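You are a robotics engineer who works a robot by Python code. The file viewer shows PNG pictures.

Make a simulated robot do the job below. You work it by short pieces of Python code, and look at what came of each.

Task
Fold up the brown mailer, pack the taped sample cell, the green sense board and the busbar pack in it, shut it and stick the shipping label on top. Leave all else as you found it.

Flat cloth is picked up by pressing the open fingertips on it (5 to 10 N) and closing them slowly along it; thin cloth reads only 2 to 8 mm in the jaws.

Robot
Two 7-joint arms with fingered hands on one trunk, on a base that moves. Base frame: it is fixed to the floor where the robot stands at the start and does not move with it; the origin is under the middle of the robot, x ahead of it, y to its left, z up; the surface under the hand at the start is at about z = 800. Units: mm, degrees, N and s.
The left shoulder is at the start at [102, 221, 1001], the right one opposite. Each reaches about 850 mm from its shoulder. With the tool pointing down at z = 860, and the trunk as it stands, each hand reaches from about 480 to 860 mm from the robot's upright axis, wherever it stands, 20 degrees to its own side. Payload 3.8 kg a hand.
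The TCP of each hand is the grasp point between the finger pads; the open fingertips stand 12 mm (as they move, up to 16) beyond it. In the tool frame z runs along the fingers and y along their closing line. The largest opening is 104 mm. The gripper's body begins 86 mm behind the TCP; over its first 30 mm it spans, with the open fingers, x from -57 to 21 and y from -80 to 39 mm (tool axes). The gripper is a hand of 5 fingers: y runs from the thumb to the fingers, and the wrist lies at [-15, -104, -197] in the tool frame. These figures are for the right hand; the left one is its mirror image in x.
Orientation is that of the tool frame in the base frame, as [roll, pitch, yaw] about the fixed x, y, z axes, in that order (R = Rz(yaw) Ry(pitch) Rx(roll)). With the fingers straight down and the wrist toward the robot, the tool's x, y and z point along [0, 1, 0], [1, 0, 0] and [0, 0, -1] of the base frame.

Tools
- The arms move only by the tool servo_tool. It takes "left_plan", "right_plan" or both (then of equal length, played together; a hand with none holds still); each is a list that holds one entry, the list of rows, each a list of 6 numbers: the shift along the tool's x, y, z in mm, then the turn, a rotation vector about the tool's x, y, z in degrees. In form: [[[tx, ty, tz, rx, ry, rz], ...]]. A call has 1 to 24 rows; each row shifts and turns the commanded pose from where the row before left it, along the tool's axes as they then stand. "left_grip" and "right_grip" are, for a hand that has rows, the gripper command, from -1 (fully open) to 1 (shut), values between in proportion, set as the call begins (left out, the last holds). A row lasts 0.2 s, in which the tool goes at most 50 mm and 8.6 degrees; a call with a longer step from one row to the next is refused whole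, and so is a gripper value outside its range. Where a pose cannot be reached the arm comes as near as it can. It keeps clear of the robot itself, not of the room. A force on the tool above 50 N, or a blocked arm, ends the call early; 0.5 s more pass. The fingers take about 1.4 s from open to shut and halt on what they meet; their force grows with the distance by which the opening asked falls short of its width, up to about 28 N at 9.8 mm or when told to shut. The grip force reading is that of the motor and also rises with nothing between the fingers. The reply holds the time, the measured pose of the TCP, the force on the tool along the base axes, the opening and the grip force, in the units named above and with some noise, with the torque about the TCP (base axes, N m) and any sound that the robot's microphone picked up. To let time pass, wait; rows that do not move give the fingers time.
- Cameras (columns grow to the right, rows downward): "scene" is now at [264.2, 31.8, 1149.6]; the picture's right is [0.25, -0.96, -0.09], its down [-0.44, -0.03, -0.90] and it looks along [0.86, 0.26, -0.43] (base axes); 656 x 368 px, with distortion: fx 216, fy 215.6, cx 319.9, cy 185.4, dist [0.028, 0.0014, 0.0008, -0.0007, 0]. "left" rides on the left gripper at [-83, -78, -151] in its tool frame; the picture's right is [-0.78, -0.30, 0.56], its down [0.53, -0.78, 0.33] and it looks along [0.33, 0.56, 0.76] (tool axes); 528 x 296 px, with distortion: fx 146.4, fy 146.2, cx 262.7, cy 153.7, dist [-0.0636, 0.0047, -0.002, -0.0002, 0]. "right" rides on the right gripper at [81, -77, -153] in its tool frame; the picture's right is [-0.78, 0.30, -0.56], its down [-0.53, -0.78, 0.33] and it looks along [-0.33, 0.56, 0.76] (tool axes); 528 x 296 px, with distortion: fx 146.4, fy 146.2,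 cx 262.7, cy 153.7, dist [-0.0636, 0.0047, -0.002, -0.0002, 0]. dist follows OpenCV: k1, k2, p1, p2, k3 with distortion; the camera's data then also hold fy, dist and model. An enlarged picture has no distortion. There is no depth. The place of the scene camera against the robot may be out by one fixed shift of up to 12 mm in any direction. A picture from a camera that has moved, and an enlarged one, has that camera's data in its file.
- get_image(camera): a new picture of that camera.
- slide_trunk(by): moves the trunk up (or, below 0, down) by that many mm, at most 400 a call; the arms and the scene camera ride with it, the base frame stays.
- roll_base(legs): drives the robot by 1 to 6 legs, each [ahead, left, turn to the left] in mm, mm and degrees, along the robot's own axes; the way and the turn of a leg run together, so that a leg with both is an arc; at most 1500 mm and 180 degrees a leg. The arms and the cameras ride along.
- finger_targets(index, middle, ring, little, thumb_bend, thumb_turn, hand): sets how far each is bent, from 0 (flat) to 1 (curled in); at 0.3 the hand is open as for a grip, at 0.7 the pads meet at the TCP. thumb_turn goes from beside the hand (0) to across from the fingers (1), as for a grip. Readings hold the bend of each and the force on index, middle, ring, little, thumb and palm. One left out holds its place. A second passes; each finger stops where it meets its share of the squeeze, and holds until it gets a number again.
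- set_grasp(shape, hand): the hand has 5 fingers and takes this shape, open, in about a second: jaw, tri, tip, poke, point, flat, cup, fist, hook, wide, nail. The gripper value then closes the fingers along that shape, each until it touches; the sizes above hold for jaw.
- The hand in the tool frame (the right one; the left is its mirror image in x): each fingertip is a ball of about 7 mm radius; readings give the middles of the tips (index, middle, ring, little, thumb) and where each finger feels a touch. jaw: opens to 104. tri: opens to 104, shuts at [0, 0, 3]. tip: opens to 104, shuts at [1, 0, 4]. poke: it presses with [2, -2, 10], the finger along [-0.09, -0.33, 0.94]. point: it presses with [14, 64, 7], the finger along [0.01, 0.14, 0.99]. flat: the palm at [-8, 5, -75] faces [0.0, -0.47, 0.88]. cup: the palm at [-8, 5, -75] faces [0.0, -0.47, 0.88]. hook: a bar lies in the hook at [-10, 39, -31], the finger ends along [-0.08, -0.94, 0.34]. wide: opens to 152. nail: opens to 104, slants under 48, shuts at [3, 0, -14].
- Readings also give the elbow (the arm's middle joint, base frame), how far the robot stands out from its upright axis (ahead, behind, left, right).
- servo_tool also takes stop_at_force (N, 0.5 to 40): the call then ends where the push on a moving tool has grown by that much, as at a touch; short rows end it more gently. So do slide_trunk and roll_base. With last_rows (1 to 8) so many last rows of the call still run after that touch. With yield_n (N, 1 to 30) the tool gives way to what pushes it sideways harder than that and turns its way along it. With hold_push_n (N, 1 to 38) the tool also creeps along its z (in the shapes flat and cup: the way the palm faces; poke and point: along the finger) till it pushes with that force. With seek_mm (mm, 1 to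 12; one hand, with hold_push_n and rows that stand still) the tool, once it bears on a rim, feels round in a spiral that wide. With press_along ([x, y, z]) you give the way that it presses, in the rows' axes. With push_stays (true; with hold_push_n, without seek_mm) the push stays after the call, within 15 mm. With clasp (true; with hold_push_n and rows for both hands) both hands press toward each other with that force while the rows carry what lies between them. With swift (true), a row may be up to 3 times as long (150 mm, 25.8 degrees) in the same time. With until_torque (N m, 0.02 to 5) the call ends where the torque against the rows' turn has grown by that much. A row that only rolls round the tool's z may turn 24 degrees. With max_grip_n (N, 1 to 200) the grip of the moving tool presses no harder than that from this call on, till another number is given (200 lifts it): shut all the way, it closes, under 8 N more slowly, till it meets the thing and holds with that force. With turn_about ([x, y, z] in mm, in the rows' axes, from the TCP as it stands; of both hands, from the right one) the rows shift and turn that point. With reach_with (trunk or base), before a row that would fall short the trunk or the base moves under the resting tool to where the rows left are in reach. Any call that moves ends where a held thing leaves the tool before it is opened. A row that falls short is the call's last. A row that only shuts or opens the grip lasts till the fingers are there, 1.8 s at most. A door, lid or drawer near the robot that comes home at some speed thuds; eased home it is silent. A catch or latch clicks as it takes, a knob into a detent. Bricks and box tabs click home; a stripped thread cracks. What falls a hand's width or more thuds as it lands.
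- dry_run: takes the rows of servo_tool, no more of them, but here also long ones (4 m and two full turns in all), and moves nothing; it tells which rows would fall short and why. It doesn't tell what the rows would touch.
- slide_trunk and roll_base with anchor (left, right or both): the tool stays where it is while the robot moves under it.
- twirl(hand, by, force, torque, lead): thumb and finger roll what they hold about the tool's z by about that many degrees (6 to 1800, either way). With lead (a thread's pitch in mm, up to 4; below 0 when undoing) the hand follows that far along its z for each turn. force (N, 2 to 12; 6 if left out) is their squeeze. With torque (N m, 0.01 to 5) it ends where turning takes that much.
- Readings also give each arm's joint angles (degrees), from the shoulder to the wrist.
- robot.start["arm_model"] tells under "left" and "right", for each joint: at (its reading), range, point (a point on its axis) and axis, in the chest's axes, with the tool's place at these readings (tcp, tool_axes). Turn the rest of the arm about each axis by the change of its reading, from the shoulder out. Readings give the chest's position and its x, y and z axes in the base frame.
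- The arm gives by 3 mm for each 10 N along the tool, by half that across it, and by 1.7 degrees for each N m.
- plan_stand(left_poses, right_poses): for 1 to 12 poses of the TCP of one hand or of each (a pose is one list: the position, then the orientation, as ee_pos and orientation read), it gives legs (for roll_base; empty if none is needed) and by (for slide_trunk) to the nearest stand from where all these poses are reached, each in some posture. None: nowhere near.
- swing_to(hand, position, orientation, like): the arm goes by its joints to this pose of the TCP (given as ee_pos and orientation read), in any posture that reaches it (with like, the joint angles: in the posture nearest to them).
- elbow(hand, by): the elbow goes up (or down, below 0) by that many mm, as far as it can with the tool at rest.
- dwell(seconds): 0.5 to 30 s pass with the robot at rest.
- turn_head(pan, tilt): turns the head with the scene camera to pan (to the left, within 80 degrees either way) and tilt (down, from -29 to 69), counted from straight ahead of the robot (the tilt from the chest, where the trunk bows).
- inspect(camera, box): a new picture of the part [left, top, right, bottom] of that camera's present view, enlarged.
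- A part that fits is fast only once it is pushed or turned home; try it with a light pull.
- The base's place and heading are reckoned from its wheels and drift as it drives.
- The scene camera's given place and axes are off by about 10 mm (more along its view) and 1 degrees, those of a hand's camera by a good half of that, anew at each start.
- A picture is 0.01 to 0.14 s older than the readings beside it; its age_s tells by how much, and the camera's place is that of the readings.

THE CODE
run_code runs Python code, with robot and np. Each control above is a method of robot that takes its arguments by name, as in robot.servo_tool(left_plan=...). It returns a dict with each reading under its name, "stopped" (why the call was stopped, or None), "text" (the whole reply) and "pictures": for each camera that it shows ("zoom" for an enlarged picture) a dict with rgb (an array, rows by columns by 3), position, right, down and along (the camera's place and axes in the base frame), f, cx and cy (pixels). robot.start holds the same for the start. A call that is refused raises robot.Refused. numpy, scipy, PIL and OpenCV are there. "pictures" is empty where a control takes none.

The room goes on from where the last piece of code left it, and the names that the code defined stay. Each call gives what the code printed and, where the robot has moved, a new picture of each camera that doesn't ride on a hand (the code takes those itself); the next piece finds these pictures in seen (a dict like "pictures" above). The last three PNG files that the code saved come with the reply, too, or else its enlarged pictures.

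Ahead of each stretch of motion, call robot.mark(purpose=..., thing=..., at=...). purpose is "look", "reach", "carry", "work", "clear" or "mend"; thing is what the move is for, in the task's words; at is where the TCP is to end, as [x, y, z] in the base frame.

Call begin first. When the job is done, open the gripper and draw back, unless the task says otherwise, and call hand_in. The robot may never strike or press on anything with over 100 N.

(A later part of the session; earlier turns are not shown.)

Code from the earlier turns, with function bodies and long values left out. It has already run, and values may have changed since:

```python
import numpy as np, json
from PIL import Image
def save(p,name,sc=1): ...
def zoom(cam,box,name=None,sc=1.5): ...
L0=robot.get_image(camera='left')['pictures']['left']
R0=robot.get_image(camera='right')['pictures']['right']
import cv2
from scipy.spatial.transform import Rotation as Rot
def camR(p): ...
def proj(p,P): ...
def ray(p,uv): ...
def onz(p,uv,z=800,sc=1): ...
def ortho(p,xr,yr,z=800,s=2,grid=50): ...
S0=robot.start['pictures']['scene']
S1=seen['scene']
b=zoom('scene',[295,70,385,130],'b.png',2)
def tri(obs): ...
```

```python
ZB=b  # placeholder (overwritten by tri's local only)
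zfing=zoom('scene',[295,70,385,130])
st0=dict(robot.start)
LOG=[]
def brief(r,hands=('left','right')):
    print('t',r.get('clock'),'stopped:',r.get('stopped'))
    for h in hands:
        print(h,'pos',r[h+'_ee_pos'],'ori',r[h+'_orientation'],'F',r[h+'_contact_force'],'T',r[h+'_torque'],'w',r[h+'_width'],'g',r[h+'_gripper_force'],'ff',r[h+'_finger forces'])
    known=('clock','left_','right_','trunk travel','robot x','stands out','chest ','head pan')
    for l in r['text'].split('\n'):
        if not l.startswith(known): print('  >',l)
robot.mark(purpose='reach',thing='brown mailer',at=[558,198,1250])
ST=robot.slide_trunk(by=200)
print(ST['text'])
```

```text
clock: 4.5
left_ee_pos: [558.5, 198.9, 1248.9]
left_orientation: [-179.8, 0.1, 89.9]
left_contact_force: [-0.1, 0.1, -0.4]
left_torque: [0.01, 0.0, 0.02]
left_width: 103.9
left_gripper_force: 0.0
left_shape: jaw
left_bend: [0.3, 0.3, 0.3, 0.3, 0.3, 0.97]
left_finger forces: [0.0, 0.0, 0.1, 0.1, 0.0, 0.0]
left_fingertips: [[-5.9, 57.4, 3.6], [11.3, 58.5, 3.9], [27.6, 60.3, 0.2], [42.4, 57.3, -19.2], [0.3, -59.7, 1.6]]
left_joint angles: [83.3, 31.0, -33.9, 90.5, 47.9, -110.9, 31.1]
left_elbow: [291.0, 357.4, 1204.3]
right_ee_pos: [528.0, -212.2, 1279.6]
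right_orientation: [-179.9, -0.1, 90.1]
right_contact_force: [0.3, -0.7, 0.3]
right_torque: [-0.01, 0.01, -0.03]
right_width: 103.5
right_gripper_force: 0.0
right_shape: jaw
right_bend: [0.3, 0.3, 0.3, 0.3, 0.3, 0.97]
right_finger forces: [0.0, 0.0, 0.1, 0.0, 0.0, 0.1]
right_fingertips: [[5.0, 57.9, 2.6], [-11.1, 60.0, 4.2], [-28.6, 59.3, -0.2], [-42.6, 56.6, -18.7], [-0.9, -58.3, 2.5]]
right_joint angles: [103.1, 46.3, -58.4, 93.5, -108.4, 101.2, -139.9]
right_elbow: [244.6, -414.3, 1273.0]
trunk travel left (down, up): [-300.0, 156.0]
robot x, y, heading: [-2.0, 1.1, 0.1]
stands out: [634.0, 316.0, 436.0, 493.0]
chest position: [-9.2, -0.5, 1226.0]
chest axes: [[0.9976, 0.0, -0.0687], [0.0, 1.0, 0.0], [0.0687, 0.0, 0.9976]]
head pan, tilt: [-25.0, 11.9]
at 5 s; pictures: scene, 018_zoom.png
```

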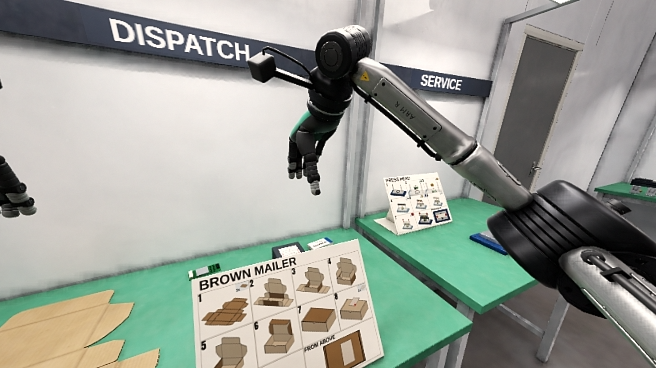

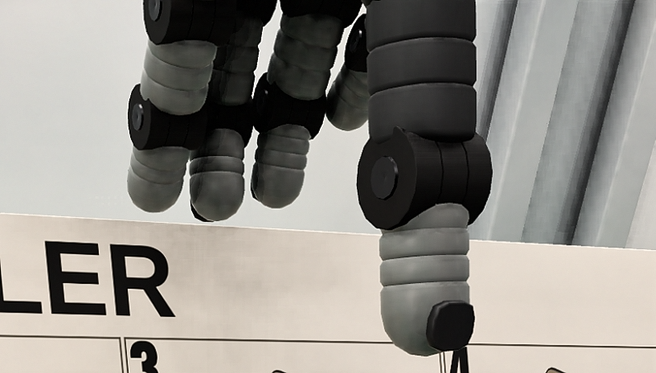

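```python
S2=seen['scene']
L2=robot.get_image(camera='left')['pictures']['left'];save(L2,'a.png',2.3)
R2=robot.get_image(camera='right')['pictures']['right'];save(R2,'b.png',2.3)
zh2=zoom('scene',[235,20,385,205],'c.png',2)
print({k:v for k,v in S2.items() if k!='rgb'})
```

```text
{'position': array([ 141.6,  -50.5, 1399.6]), 'right': array([-0.4209, -0.9067,  0.029 ]), 'down': array([-0.2543,  0.0872, -0.9632]), 'along': array([ 0.8708, -0.4128, -0.2673]), 'f': 216.0, 'cx': 319.9, 'cy': 185.4, 'fy': 215.6, 'dist': array([ 0.028 ,  0.0014,  0.0008, -0.0007,  0.    ]), 'model': 'radial', 'age_s': 0.12}
at 5 s; pictures: a.png, b.png, c.png
```

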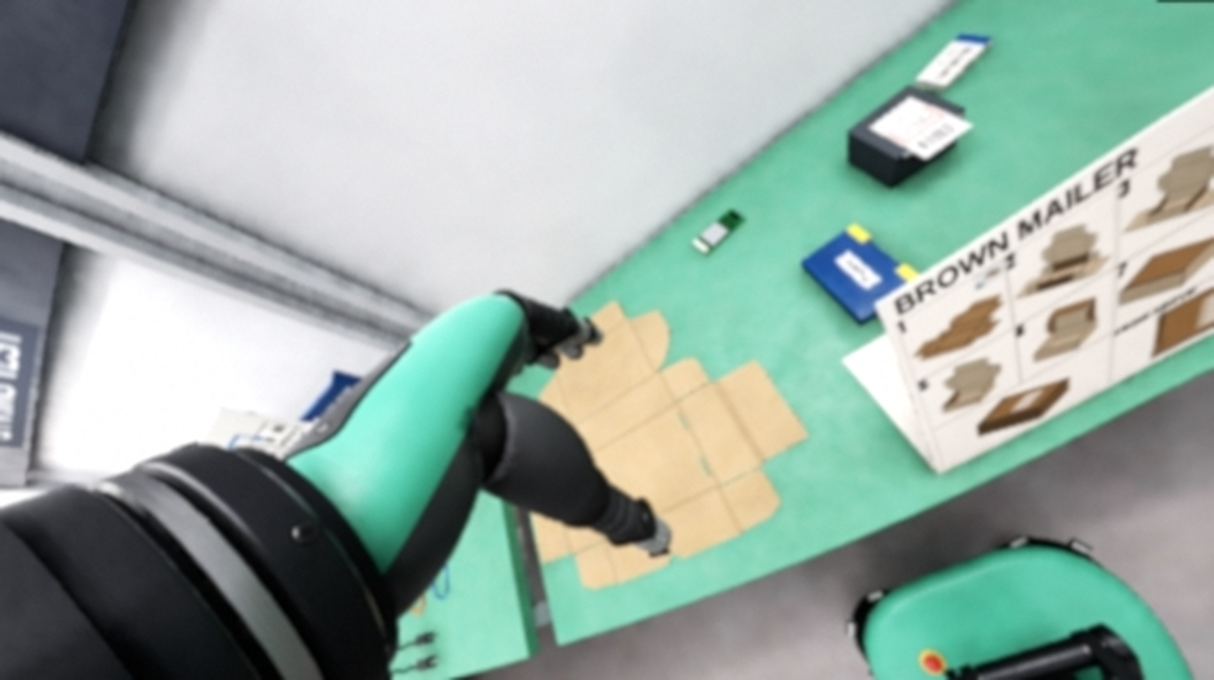

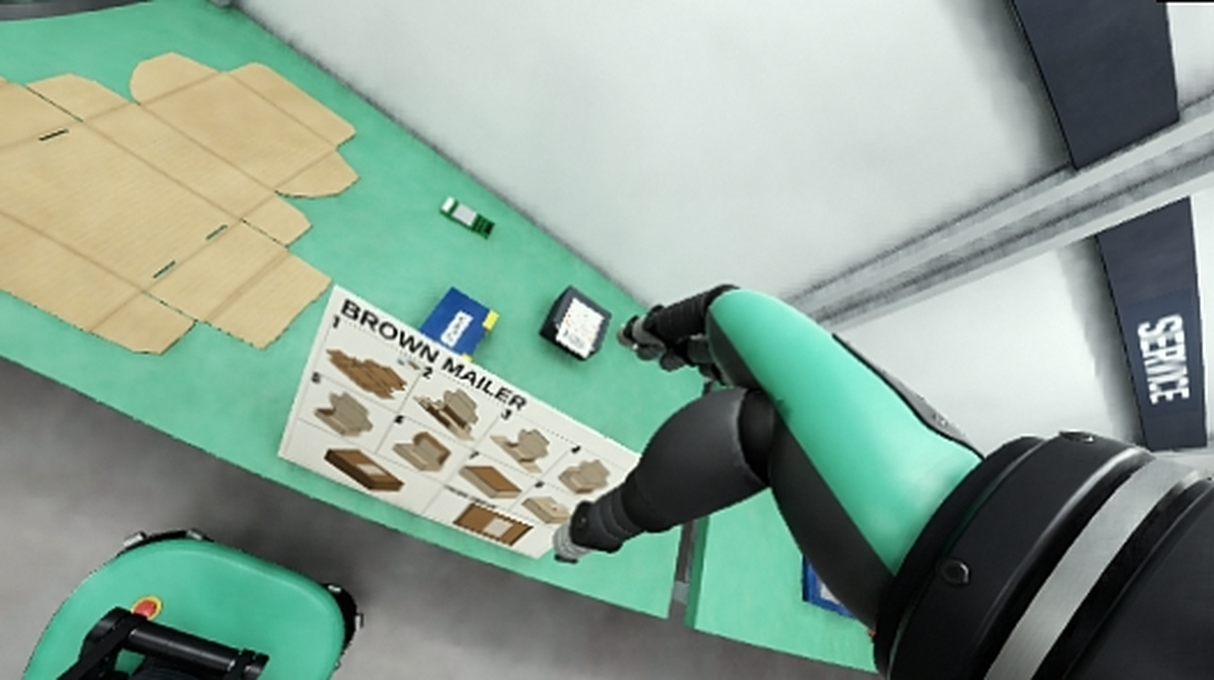

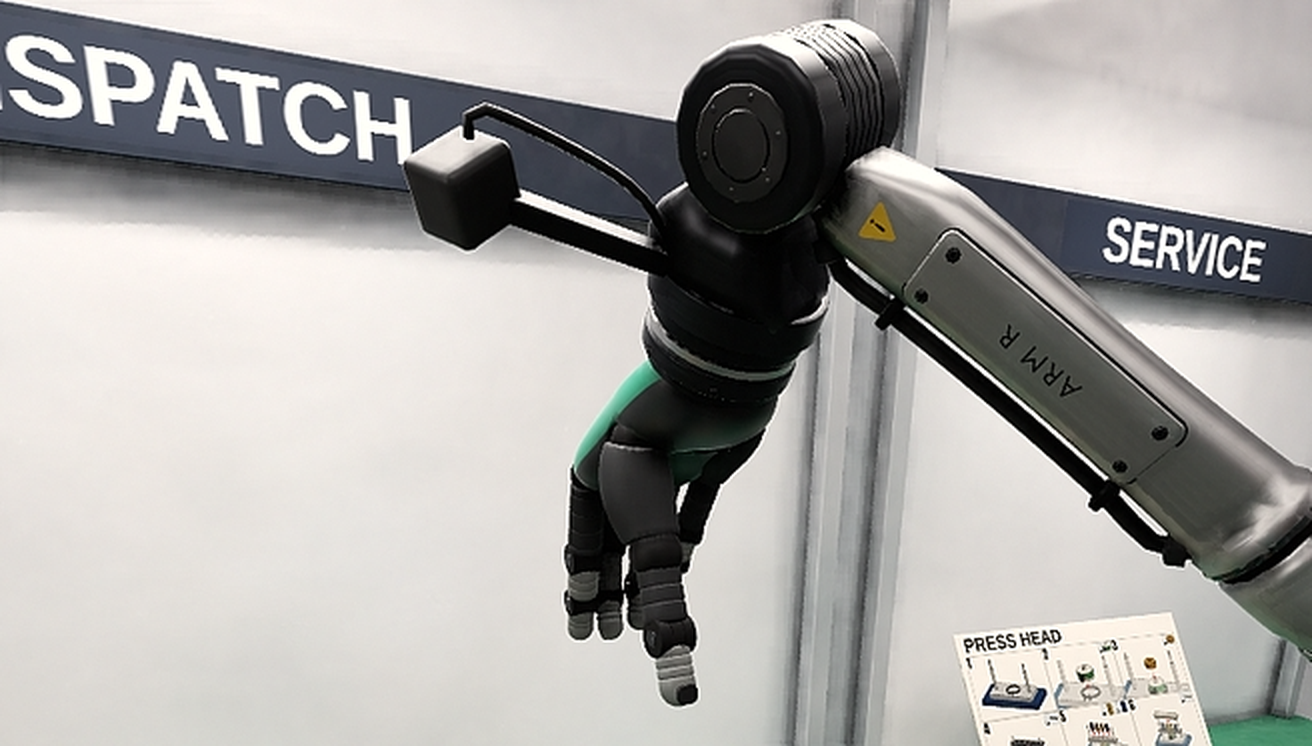

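```python
from scipy.optimize import least_squares
AM=robot.start['arm_model']
def fk(h,q,chest=None,pts=False):
    m=AM[h];R=np.eye(3);t=np.zeros(3);P=[]
    for i in range(7):
        a=np.array(m['axis'][i]);a=a/np.linalg.norm(a);p=np.array(m['point'][i])
        P.append(R@p+t)
        Ri=Rot.from_rotvec(a*np.radians(q[i]-m['at'][i])).as_matrix()
        t=t+R@(p-Ri@p);R=R@Ri
    pos=R@np.array(m['tcp'])+t;Rt=R@np.array(m['tool_axes']).T;P=np.array(P)
    if chest is not None:
        c,C=chest;pos=C@pos+c;Rt=C@Rt;P=P@C.T+c
    return (pos,Rt,P) if pts else (pos,Rt)
def chest_of(r): return np.array(r['chest position']),np.array(r['chest axes']).T
def Rof(o): return Rot.from_euler('xyz',o,degrees=True).as_matrix()
def oof(R): return Rot.from_matrix(R).as_euler('xyz',degrees=True)
for h in('left','right'):
    p,R,P=fk(h,ST[h+'_joint angles'],chest_of(ST),True);print(p,oof(R),ST[h+'_ee_pos'],P[3],ST[h+'_elbow'])
def ik(h,pos,R,q0,chest,w=0.02):
    lo,hi=np.array(AM[h]['range']).T
    def f(q):
        p,Rt=fk(h,q,chest)
        return np.r_[p-pos,Rot.from_matrix(Rt@R.T).as_rotvec()*200,(q-q0)*w]
    s=least_squares(f,np.clip(q0,lo+1.1,hi-1.1),bounds=(lo+1,hi-1),xtol=1e-5,ftol=1e-5)
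    e=f(s.x);return s.x,np.linalg.norm(e[:3]),np.degrees(np.linalg.norm(e[3:6])/200)
RD=np.array([[0,1,0],[1,0,0],[0,0,-1.]]).T
def Rz(a): return Rot.from_euler('z',a,degrees=True).as_matrix()
def Ry(a): return Rot.from_euler('y',a,degrees=True).as_matrix()
def Rx(a): return Rot.from_euler('x',a,degrees=True).as_matrix()
def ori(yaw=0,tilt=0,roll=0):
    # yaw: fingers side turned to the left; tilt>0: tool z swings toward the fingers' side (wrist lower); roll: about the closing line
    return Rz(yaw)@Ry(-tilt)@Rx(roll)@RD
c0,C0=chest_of(ST)
for adv in(120,170,220):
    ch=(c0+[adv,400,0],C0);print('adv',adv)
    for h,pos,R in [('right',[515,330,850],ori(0,45)),('right',[515,330,850],ori(20,45)),('right',[760,230,810],ori(20,0)),('right',[760,230,810],ori(-20,0)),('right',[870,230,810],ori(30,0)),('right',[760,230,810],ori(90,0)),('right',[760,230,810],ori(70,40)),('left',[660,450,810],ori(-30,0)),('right',[640,200,810],ori(-90,0)),('left',[640,200,810],ori(-90,0)),('right',[640,300,950],ori(90,0))]:
        q,e,a=ik(h,np.array(pos,float),R,np.array(ST[h+'_joint angles']),ch)
        print(h,pos,np.round(q),round(e,1),round(a,1),np.round(fk(h,q,ch,True)[2][3]))
Image.fromarray(ortho(L2,(330,1180),(-700,800),s=0.85)).save('a.png')
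Image.fromarray(ortho(R2,(330,1180),(-700,800),s=0.85)).save('b.png')
```

```text
[ 557.8433978   198.46162444 1248.27803481] [-1.79687426e+02  3.86856683e-02  8.99421991e+01] [558.5, 198.9, 1248.9] [ 289.10626362  356.86265705 1199.90285609] [291.0, 357.4, 1204.3]
[ 528.36630002 -213.08103592 1280.21329297] [-1.79986383e+02 -9.62339955e-02  9.00667746e+01] [528.0, -212.2, 1279.6] [ 244.97759461 -415.32109938 1273.82812029] [244.6, -414.3, 1273.0]
adv 120
right [515, 330, 850] [  94.   -1. -146.  118. -163.  112.  -28.] 20.1 10.7 [ 442.  200. 1197.]
right [515, 330, 850] [ -22.   31.  -19.  120. -163.    3. -171.] 16.0 12.4 [ 65.  36. 981.]
right [760, 230, 810] [  63.   32.  -75.   63. -121.   40. -165.] 0.0 0.0 [ 379.   47. 1095.]
right [760, 230, 810] [  65.   26.  -80.   65. -148.   61. -107.] 0.0 0.0 [ 393.   75. 1095.]
right [870, 230, 810] [  81.   16. -115.   37.  -90.   19. -171.] 33.7 13.6 [ 428.  126. 1145.]
right [760, 230, 810] [  76.   10. -146.    8. -163.  -68. -114.] 16.6 11.6 [ 419.  146. 1110.]
right [760, 230, 810] [  66.   18. -115.   11. -156.  -69. -122.] 17.5 5.3 [ 396.  115. 1077.]
left [660, 450, 810] [ 42.  27. -56.  87.  35. -56.  19.] 0.0 0.0 [ 331.  734. 1022.]
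right [640, 200, 810] [  62.   24.  -78.   72. -142.  107.  -44.] 0.0 0.0 [ 390.   86. 1081.]
left [640, 200, 810] [ 69. -22. -82.  15. 102. -51. -68.] 5.8 1.6 [ 388.  484. 1118.]
right [640, 300, 950] [ 125.   34. -146.  110. -108.    6. -171.] 33.9 25.0 [ 379.   30. 1332.]
adv 170
right [515, 330, 850] [  93.   -1. -146.  125. -163.  114.  -27.] 22.0 11.3 [ 492.  200. 1196.]
right [515, 330, 850] [ -32.   34.  -17.  125. -163.   -0. -171.] 19.8 14.5 [  79.   24. 1005.]
right [760, 230, 810] [  61.   42.  -77.   80. -129.   42. -153.] 0.0 0.0 [ 402.    6. 1098.]
right [760, 230, 810] [  62.   34.  -80.   81. -152.   66. -101.] 0.0 0.0 [ 421.   38. 1091.]
right [870, 230, 810] [  83.   22. -115.   48.  -90.   21. -171.] 16.1 8.4 [ 473.   92. 1157.]
right [760, 230, 810] [  72.    9. -146.    3. -163.  -77. -113.] 5.3 9.9 [ 462.  150. 1093.]
right [760, 230, 810] [  65.   26. -110.   24. -161.  -69. -125.] 0.1 0.0 [ 436.   77. 1082.]
left [660, 450, 810] [ 38.  33. -58.  99.  30. -58.  26.] 0.0 0.0 [ 358.  761. 1019.]
right [640, 200, 810] [  57.   30.  -77.   86. -143.  112.  -38.] 0.0 0.0 [ 418.   56. 1070.]
left [640, 200, 810] [ 52. -14. -53.  46.  58. -62. -52.] 0.0 0.0 [ 418.  529. 1049.]
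right [640, 300, 950] [ 127.   37. -146.  118. -108.   10. -171.] 32.0 21.6 [ 416.   15. 1337.]
adv 220
right [515, 330, 850] [  93.   -1. -146.  131. -163.  114.  -26.] 28.7 14.7 [ 542.  201. 1196.]
right [515, 330, 850] [ -42.   36.  -14.  129. -163.   -6. -171.] 24.2 16.7 [  98.   13. 1035.]
right [760, 230, 810] [  58.   49.  -79.   93. -136.   43. -143.] 0.0 0.0 [ 427.  -23. 1103.]
right [760, 230, 810] [  59.   41.  -81.   94. -155.   71.  -95.] 0.0 0.0 [ 450.    9. 1090.]
right [870, 230, 810] [  85.   30. -116.   60.  -90.   22. -171.] 5.4 3.4 [ 512.   57. 1169.]
right [760, 230, 810] [  92.   27. -146.   56. -163.  -50. -124.] 13.0 12.5 [ 517.   60. 1191.]
right [760, 230, 810] [  67.   42. -109.   54. -161.  -57. -132.] 0.0 0.0 [ 456.    3. 1110.]
left [660, 450, 810] [ 34.  39. -60. 110.  26. -59.  33.] 0.0 0.0 [ 386.  783. 1020.]
right [640, 200, 810] [  56.   36.  -81.   98. -140.  114.  -30.] 0.0 0.0 [ 454.   31. 1072.]
left [640, 200, 810] [ 47.  -5. -62.  64.  57. -61. -39.] 0.0 0.0 [ 458.  568. 1023.]
right [640, 300, 950] [ 129.   41. -146.  126. -108.   14. -171.] 30.2 18.3 [ 453.    0. 1338.]
at 5 s; pictures: a.png, b.png
```

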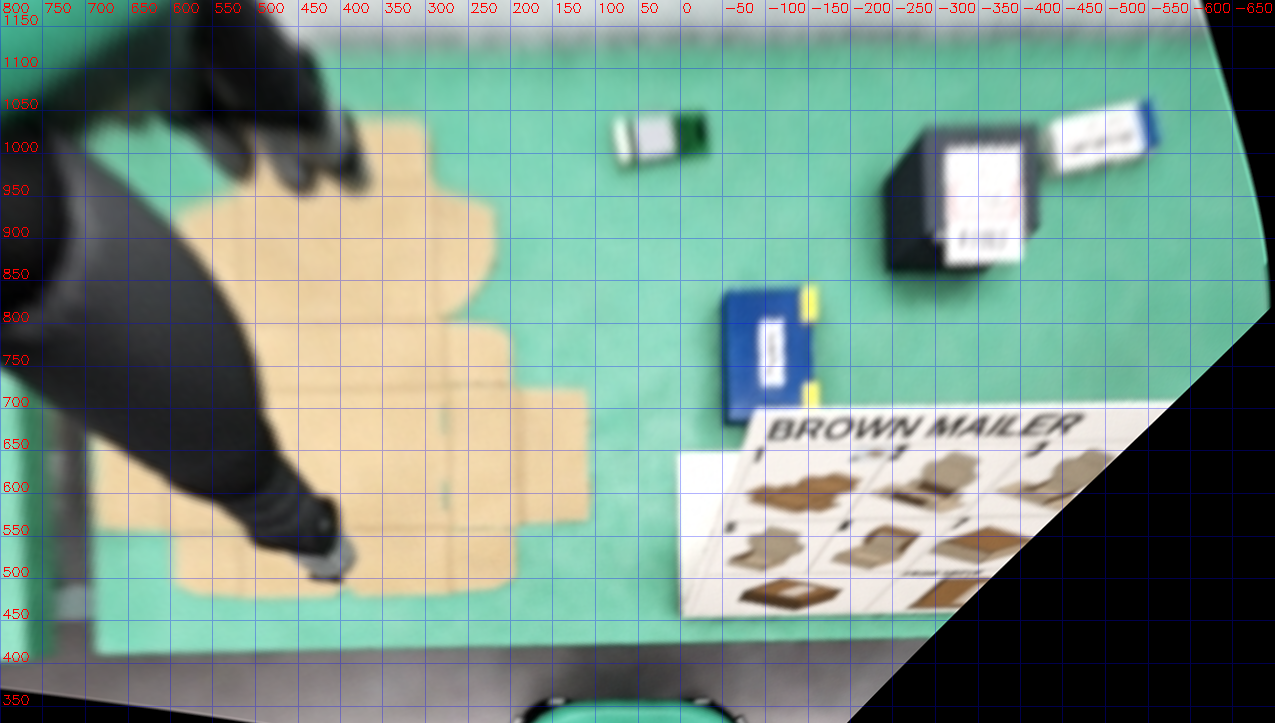

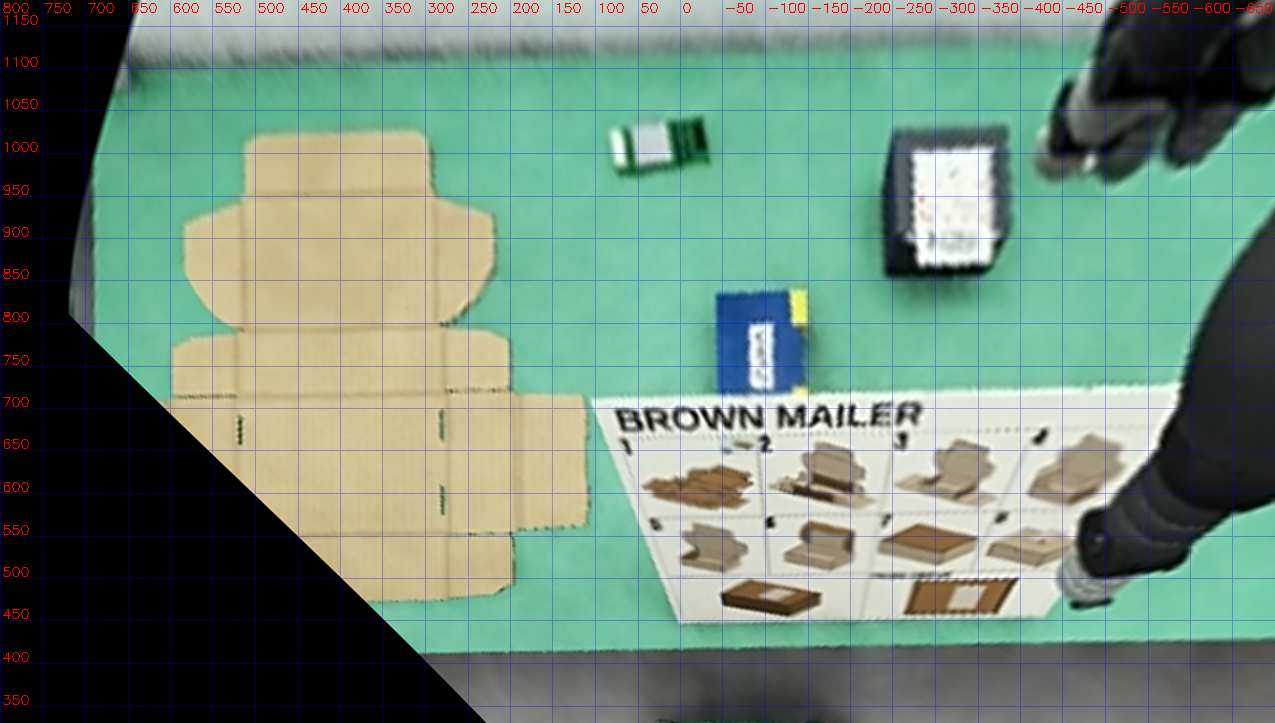

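```python
robot.mark(purpose='look',thing='brown mailer and bench legs',at=[558,199,1249])
r=robot.turn_head(pan=22,tilt=48)
S3=robot.get_image(camera='scene')['pictures']['scene'];save(S3,'a.png',2)
QR=np.array([60,30,-60,85,30,-50,20.])
for adv in(120,170,220):
    ch=(c0+[adv,400,0],C0);print('adv',adv)
    for h,pos,R in [('right',[515,330,850],ori(0,45)),('right',[515,330,850],ori(20,45)),('right',[760,230,810],ori(20,0)),('right',[760,230,810],ori(-20,0)),('right',[870,230,810],ori(30,0)),('right',[760,230,810],ori(90,0)),('right',[760,230,810],ori(70,40)),('right',[640,200,810],ori(-90,0)),('right',[640,300,950],ori(90,0))]:
        q,e,a=ik(h,np.array(pos,float),R,QR,ch)
        print(h,pos,np.round(q),round(e,1),round(a,1),np.round(fk(h,q,ch,True)[2][3]))
```

```text
adv 120
right [515, 330, 850] [ 25.  42. -85. 118. -59. -79. 100.] 0.0 0.0 [ 238.    4. 1004.]
right [515, 330, 850] [ 26.  55. -82. 121. -64. -54. 108.] 0.0 0.0 [ 225.  -44. 1047.]
right [760, 230, 810] [ 54.  29. -57.  63.  50. -47.   8.] 0.0 0.0 [ 365.   60. 1063.]
right [760, 230, 810] [ 52.  21. -56.  65.  17. -65.  61.] 0.0 0.0 [ 370.   94. 1048.]
right [870, 230, 810] [ 72.   6. -71.  11.  93. -33. -39.] 30.7 6.7 [ 426.  175. 1122.]
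right [760, 230, 810] [  71.    9.  -55.   11.   94.  -71. -101.] 18.7 5.7 [ 426.  156. 1126.]
right [760, 230, 810] [ 63.  18. -87.  11.  -4.  68.  61.] 17.5 5.4 [ 396.  115. 1076.]
right [640, 200, 810] [  43.   14.  -45.   72.    3. -113.  118.] 0.0 0.0 [ 347.  128. 1012.]
right [640, 300, 950] [ 56.  31. -44.  81.  85. -84. -56.] 0.0 0.0 [ 369.   46. 1080.]
adv 170
right [515, 330, 850] [ 23.  43. -91. 122. -64. -86. 100.] 0.0 0.0 [ 2.770e+02 -1.000e+00  1.004e+03]
right [515, 330, 850] [ 26.  57. -91. 126. -69. -61. 109.] 0.0 0.0 [ 269.  -51. 1054.]
right [760, 230, 810] [ 49.  38. -59.  80.  45. -48.  19.] 0.0 0.0 [ 385.   19. 1060.]
right [760, 230, 810] [ 45.  28. -54.  81.  15. -71.  65.] 0.0 0.0 [ 389.   61. 1032.]
right [870, 230, 810] [ 69.   5. -37.  12.  61. -43. -41.] 1.5 0.4 [ 475.  171. 1120.]
right [760, 230, 810] [ 61.  14. -35.  28.  74. -80. -94.] 0.1 0.0 [ 456.  126. 1088.]
right [760, 230, 810] [  48.   15.   -3.   24.   94.  -79. -110.] 0.1 0.0 [ 418.  105. 1041.]
right [640, 200, 810] [  52.   29.  -70.   86.   31. -114.  138.] 0.0 0.0 [ 408.   61. 1053.]
right [640, 300, 950] [ 52.  39. -46.  96.  87. -81. -49.] 0.0 0.0 [ 392.   11. 1077.]
adv 220
right [515, 330, 850] [ 22.  44. -98. 125. -69. -92. 101.] 0.0 0.0 [ 317.   -2. 1002.]
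right [515, 330, 850] [  26.   58. -100.  129.  -75.  -69.  109.] 0.0 0.0 [ 312.  -55. 1056.]
right [760, 230, 810] [ 44.  46. -60.  93.  41. -49.  28.] 0.0 0.0 [ 406.  -12. 1063.]
right [760, 230, 810] [ 39.  34. -54.  94.  13. -76.  69.] 0.0 0.0 [ 410.   34. 1023.]
right [870, 230, 810] [ 55.  25. -52.  54.  60. -47. -14.] 0.0 0.0 [ 475.   77. 1064.]
right [760, 230, 810] [ 48.  27. -41.  59.  81. -78. -80.] 0.0 0.0 [ 454.   62. 1048.]
right [760, 230, 810] [ 60.  43. -94.  54.   5.  56.  54.] 0.0 0.0 [ 4.420e+02 -1.000e+00  1.092e+03]
right [640, 200, 810] [  56.   36.  -81.   98.   40. -114.  150.] 0.0 0.0 [ 454.   31. 1072.]
right [640, 300, 950] [ 48.  47. -48. 108.  89. -76. -43.] 0.0 0.0 [ 415.  -21. 1084.]
at 6 s; pictures: scene, a.png
```

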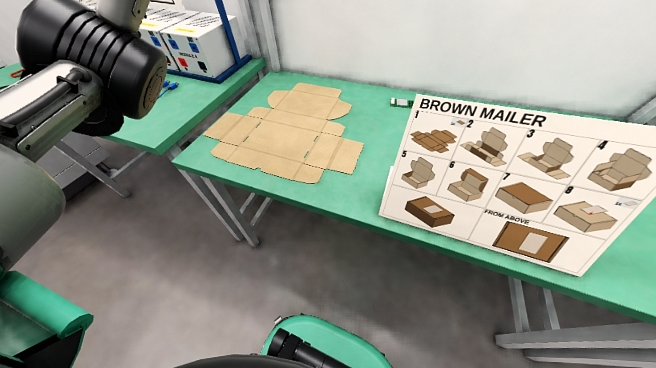

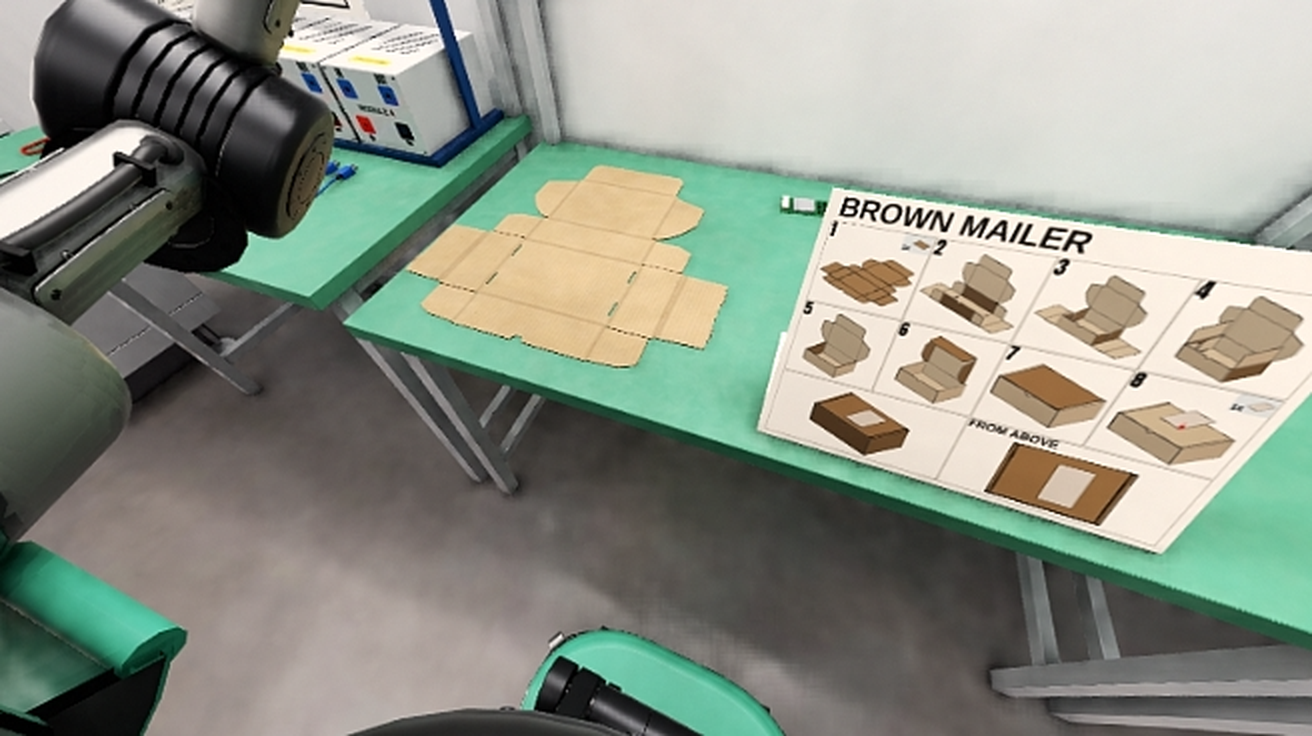

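```python
print('leg',onz(S3,(508,492),0,2),onz(S3,(478,480),0,2), 'right leg',onz(S3,(995,690),0,2))
print('table corner',onz(S3,(344,322),800,2),onz(L2,(556,640),800,2.3))
for z in(100,200,300):
    print(z,[np.round(onz(L2,uv,z,2.3)) for uv in[(850,630),(868,592),(1020,538),(1092,548),(1190,670)]])
    print(z,[np.round(onz(R2,uv,z,2.3)) for uv in[(125,540),(195,531),(340,587),(362,620),(28,660)]])
Image.fromarray(np.hstack([ortho(L2,(-100,500),(-400,400),z=150,s=0.8),ortho(R2,(-100,500),(-400,400),z=150,s=0.8)])).save('a.png')
```

```text
leg [468.78471197 674.77910419   0.        ] [468.61341999 790.17396518   0.        ] right leg [ 481.7165471  -695.17727002    0.        ]
table corner [420.97695779 728.57848795 800.        ] [421.35240935 688.51401206 800.        ]
100 [array([150., 284., 100.]), array([222., 190., 100.]), array([ 215., -202.,  100.]), array([ 142., -313.,  100.]), array([ -92., -289.,  100.])]
100 [array([128., 304., 100.]), array([200., 192., 100.]), array([ 198., -198.,  100.]), array([ 139., -298.,  100.]), array([-117.,  282.,  100.])]
200 [array([176., 271., 200.]), array([242., 184., 200.]), array([ 236., -177.,  200.]), array([ 169., -279.,  200.]), array([ -48., -257.,  200.])]
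200 [array([152., 271., 200.]), array([219., 168., 200.]), array([ 217., -193.,  200.]), array([ 162., -286.,  200.]), array([-74., 251., 200.])]
300 [array([201., 258., 300.]), array([262., 179., 300.]), array([ 256., -153.,  300.]), array([ 195., -246.,  300.]), array([  -4., -226.,  300.])]
300 [array([176., 238., 300.]), array([238., 143., 300.]), array([ 236., -188.,  300.]), array([ 186., -273.,  300.]), array([-32., 220., 300.])]
at 6 s; pictures: a.png
```

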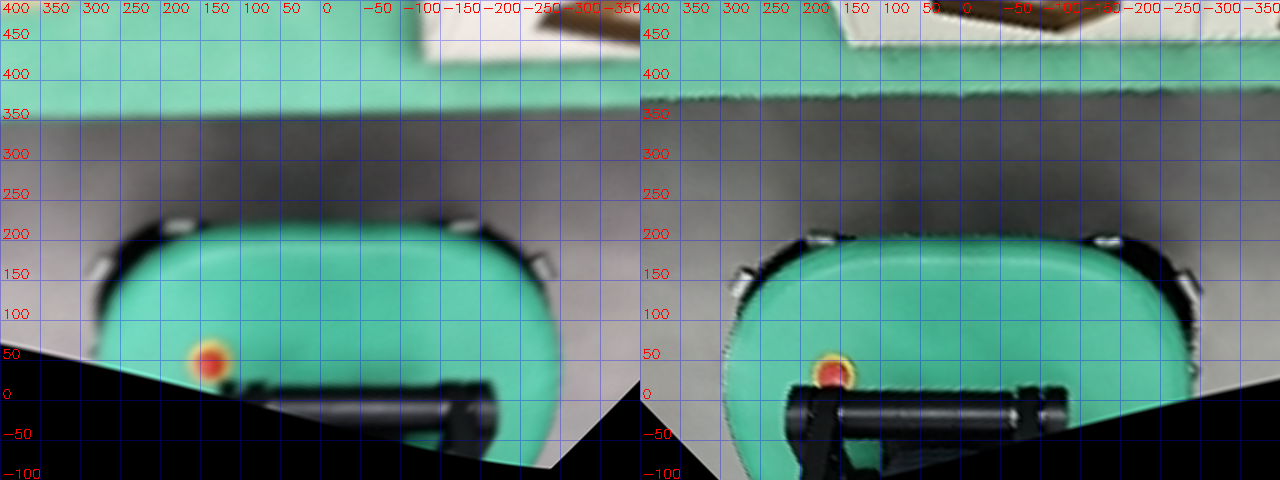

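```python
robot.mark(purpose='reach',thing='brown mailer',at=[748,599,1249])
r=robot.roll_base(legs=[[190,400,0]])
brief(r);print(r['robot x, y, heading'])
ST=robot.turn_head(pan=0,tilt=52)
S4=robot.get_image(camera='scene')['pictures']['scene'];save(S4,'a.png',2)
L4=robot.get_image(camera='left')['pictures']['left'];save(L4,'b.png',2.3)
R4=robot.get_image(camera='right')['pictures']['right'];save(R4,'c.png',2.3)
print(ST['text'])
```

```text
t 8.9 stopped: None
left pos [744.4, 589.7, 1250.8] ori [-179.9, -0.1, 89.7] F [-0.4, 0.0, 0.7] T [0.02, -0.02, 0.0] w 103.9 g 0.0 ff [0.1, 0.1, 0.0, 0.1, 0.0, 0.0]
right pos [711.8, 178.9, 1281.9] ori [179.9, -0.2, 89.9] F [-0.3, 0.2, -0.2] T [0.04, -0.01, -0.01] w 103.5 g 0.1 ff [0.0, 0.0, 0.1, 0.0, 0.0, 0.1]
[184.2, 396.3, -0.4]
clock: 10.1
left_ee_pos: [744.3, 592.4, 1250.8]
left_orientation: [-179.9, 0.0, 89.7]
left_contact_force: [0.0, 0.3, -0.7]
left_torque: [0.0, 0.03, -0.01]
left_width: 103.9
left_gripper_force: 0.1
left_shape: jaw
left_bend: [0.3, 0.3, 0.3, 0.3, 0.3, 0.97]
left_finger forces: [0.0, 0.0, 0.1, 0.0, 0.1, 0.0]
left_fingertips: [[-5.9, 57.4, 3.6], [11.3, 58.5, 3.9], [27.6, 60.3, 0.2], [42.4, 57.3, -19.2], [0.3, -59.7, 1.6]]
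left_joint angles: [83.5, 30.9, -33.9, 90.4, 47.9, -110.9, 31.1]
left_elbow: [474.9, 751.5, 1202.0]
right_ee_pos: [712.3, 179.8, 1281.6]
right_orientation: [-180.0, -0.1, 89.9]
right_contact_force: [0.0, -0.1, -0.2]
right_torque: [-0.04, -0.03, 0.02]
right_width: 103.5
right_gripper_force: 0.2
right_shape: jaw
right_bend: [0.3, 0.3, 0.3, 0.3, 0.3, 0.97]
right_finger forces: [0.1, 0.0, 0.0, 0.1, 0.0, 0.0]
right_fingertips: [[5.0, 57.9, 2.6], [-11.1, 60.0, 4.2], [-28.6, 59.3, -0.2], [-42.6, 56.6, -18.7], [-0.9, -58.3, 2.5]]
right_joint angles: [103.2, 46.3, -58.4, 93.5, -108.3, 101.3, -139.9]
right_elbow: [430.3, -19.6, 1274.6]
trunk travel left (down, up): [-298.0, 159.0]
robot x, y, heading: [184.1, 396.2, -0.4]
stands out: [634.0, 386.0, 435.0, 493.0]
chest position: [175.8, 394.9, 1226.6]
chest axes: [[0.9977, -0.0028, -0.0678], [0.0028, 1.0, 0.0001], [0.0678, -0.0003, 0.9977]]
head pan, tilt: [0.1, 51.9]
at 10 s; pictures: scene, a.png, b.png, c.png
```

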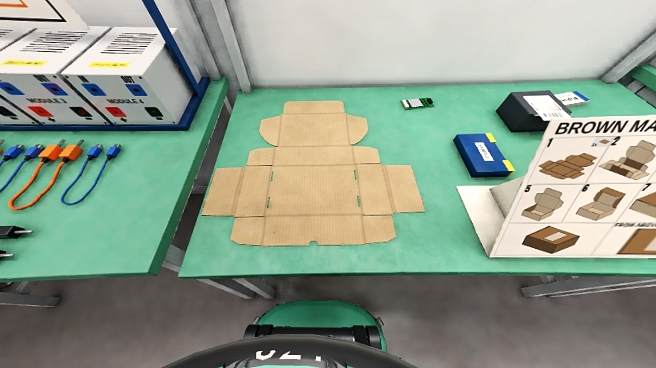

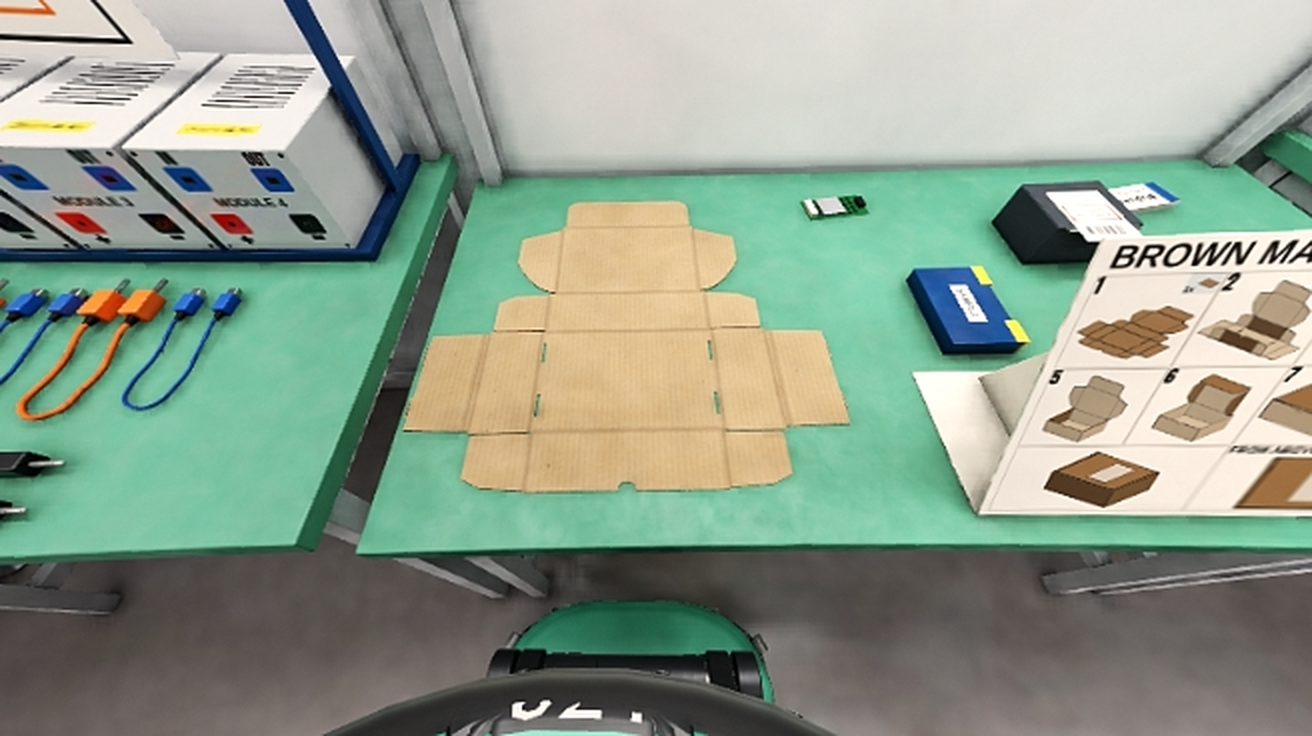

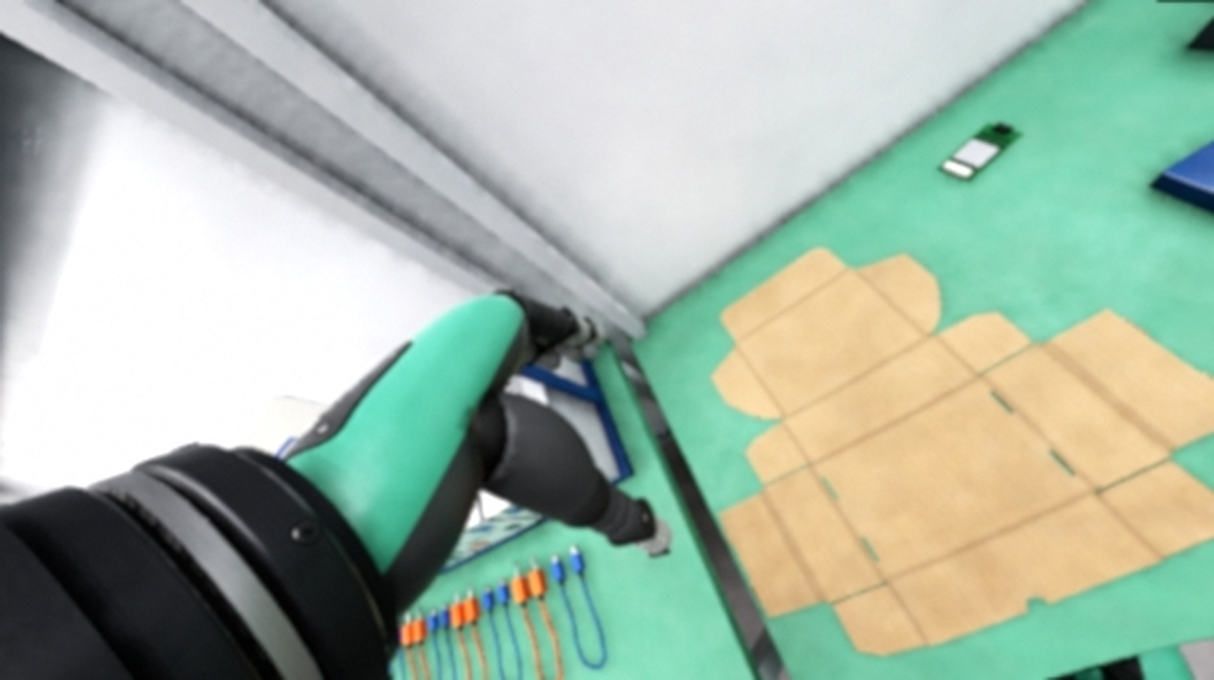

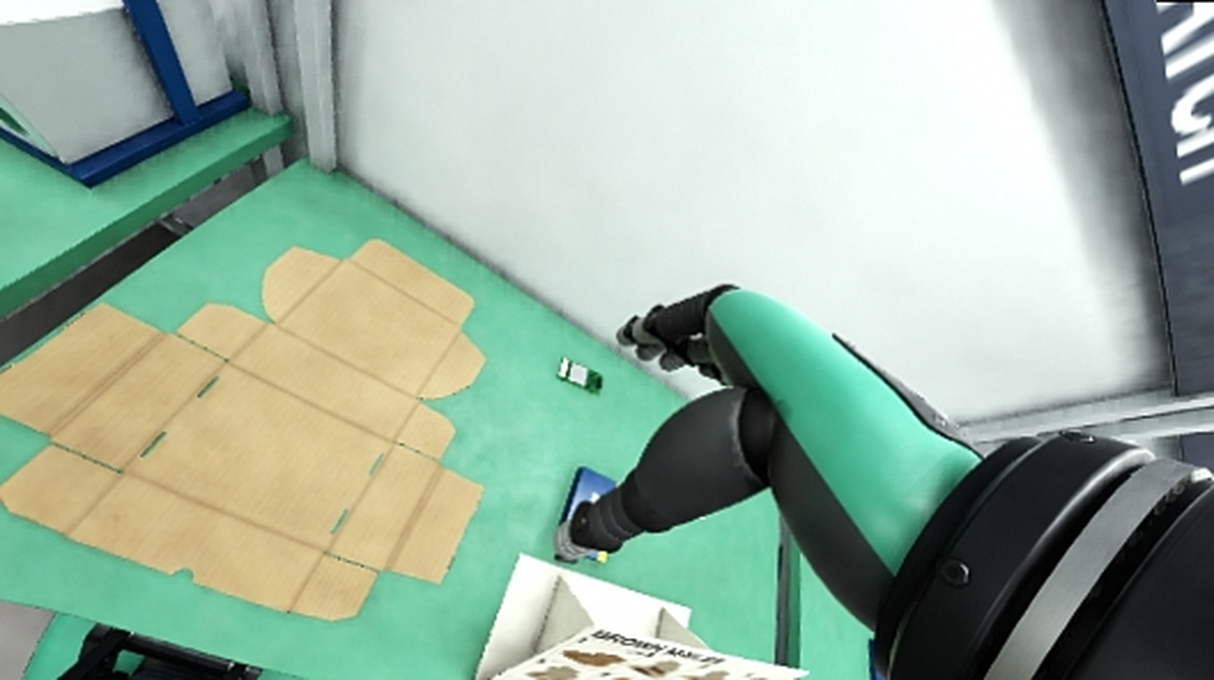

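```python
Z4=zoom('scene',[190,92,440,255],'a.png',2)
Z4a=zoom('scene',[195,155,325,255])
Z4b=zoom('scene',[305,155,435,255])
ZL4=zoom('left',[300,100,528,296])
ZR4=zoom('right',[0,95,220,280])
Image.fromarray(ortho(Z4,(400,1080),(60,740),z=803,s=1.6)).save('a.png')
Image.fromarray(ortho(ZL4,(400,1080),(60,740),z=803,s=1.6)).save('b.png')
Image.fromarray(ortho(ZR4,(400,1080),(60,740),z=803,s=1.6)).save('c.png')
print({k:v for k,v in Z4.items() if k!='rgb'},Z4['rgb'].shape)
```

```text
{'position': array([ 304.5,  394.8, 1324. ]), 'right': array([-3.e-04, -1.e+00, -3.e-04]), 'down': array([-8.275e-01,  4.000e-04, -5.615e-01]), 'along': array([ 5.615e-01,  1.000e-04, -8.275e-01]), 'f': 495.3, 'cx': 338.5, 'cy': 213.7, 'age_s': 0.1} (373, 656, 3)
at 10 s; pictures: a.png, b.png, c.png
```

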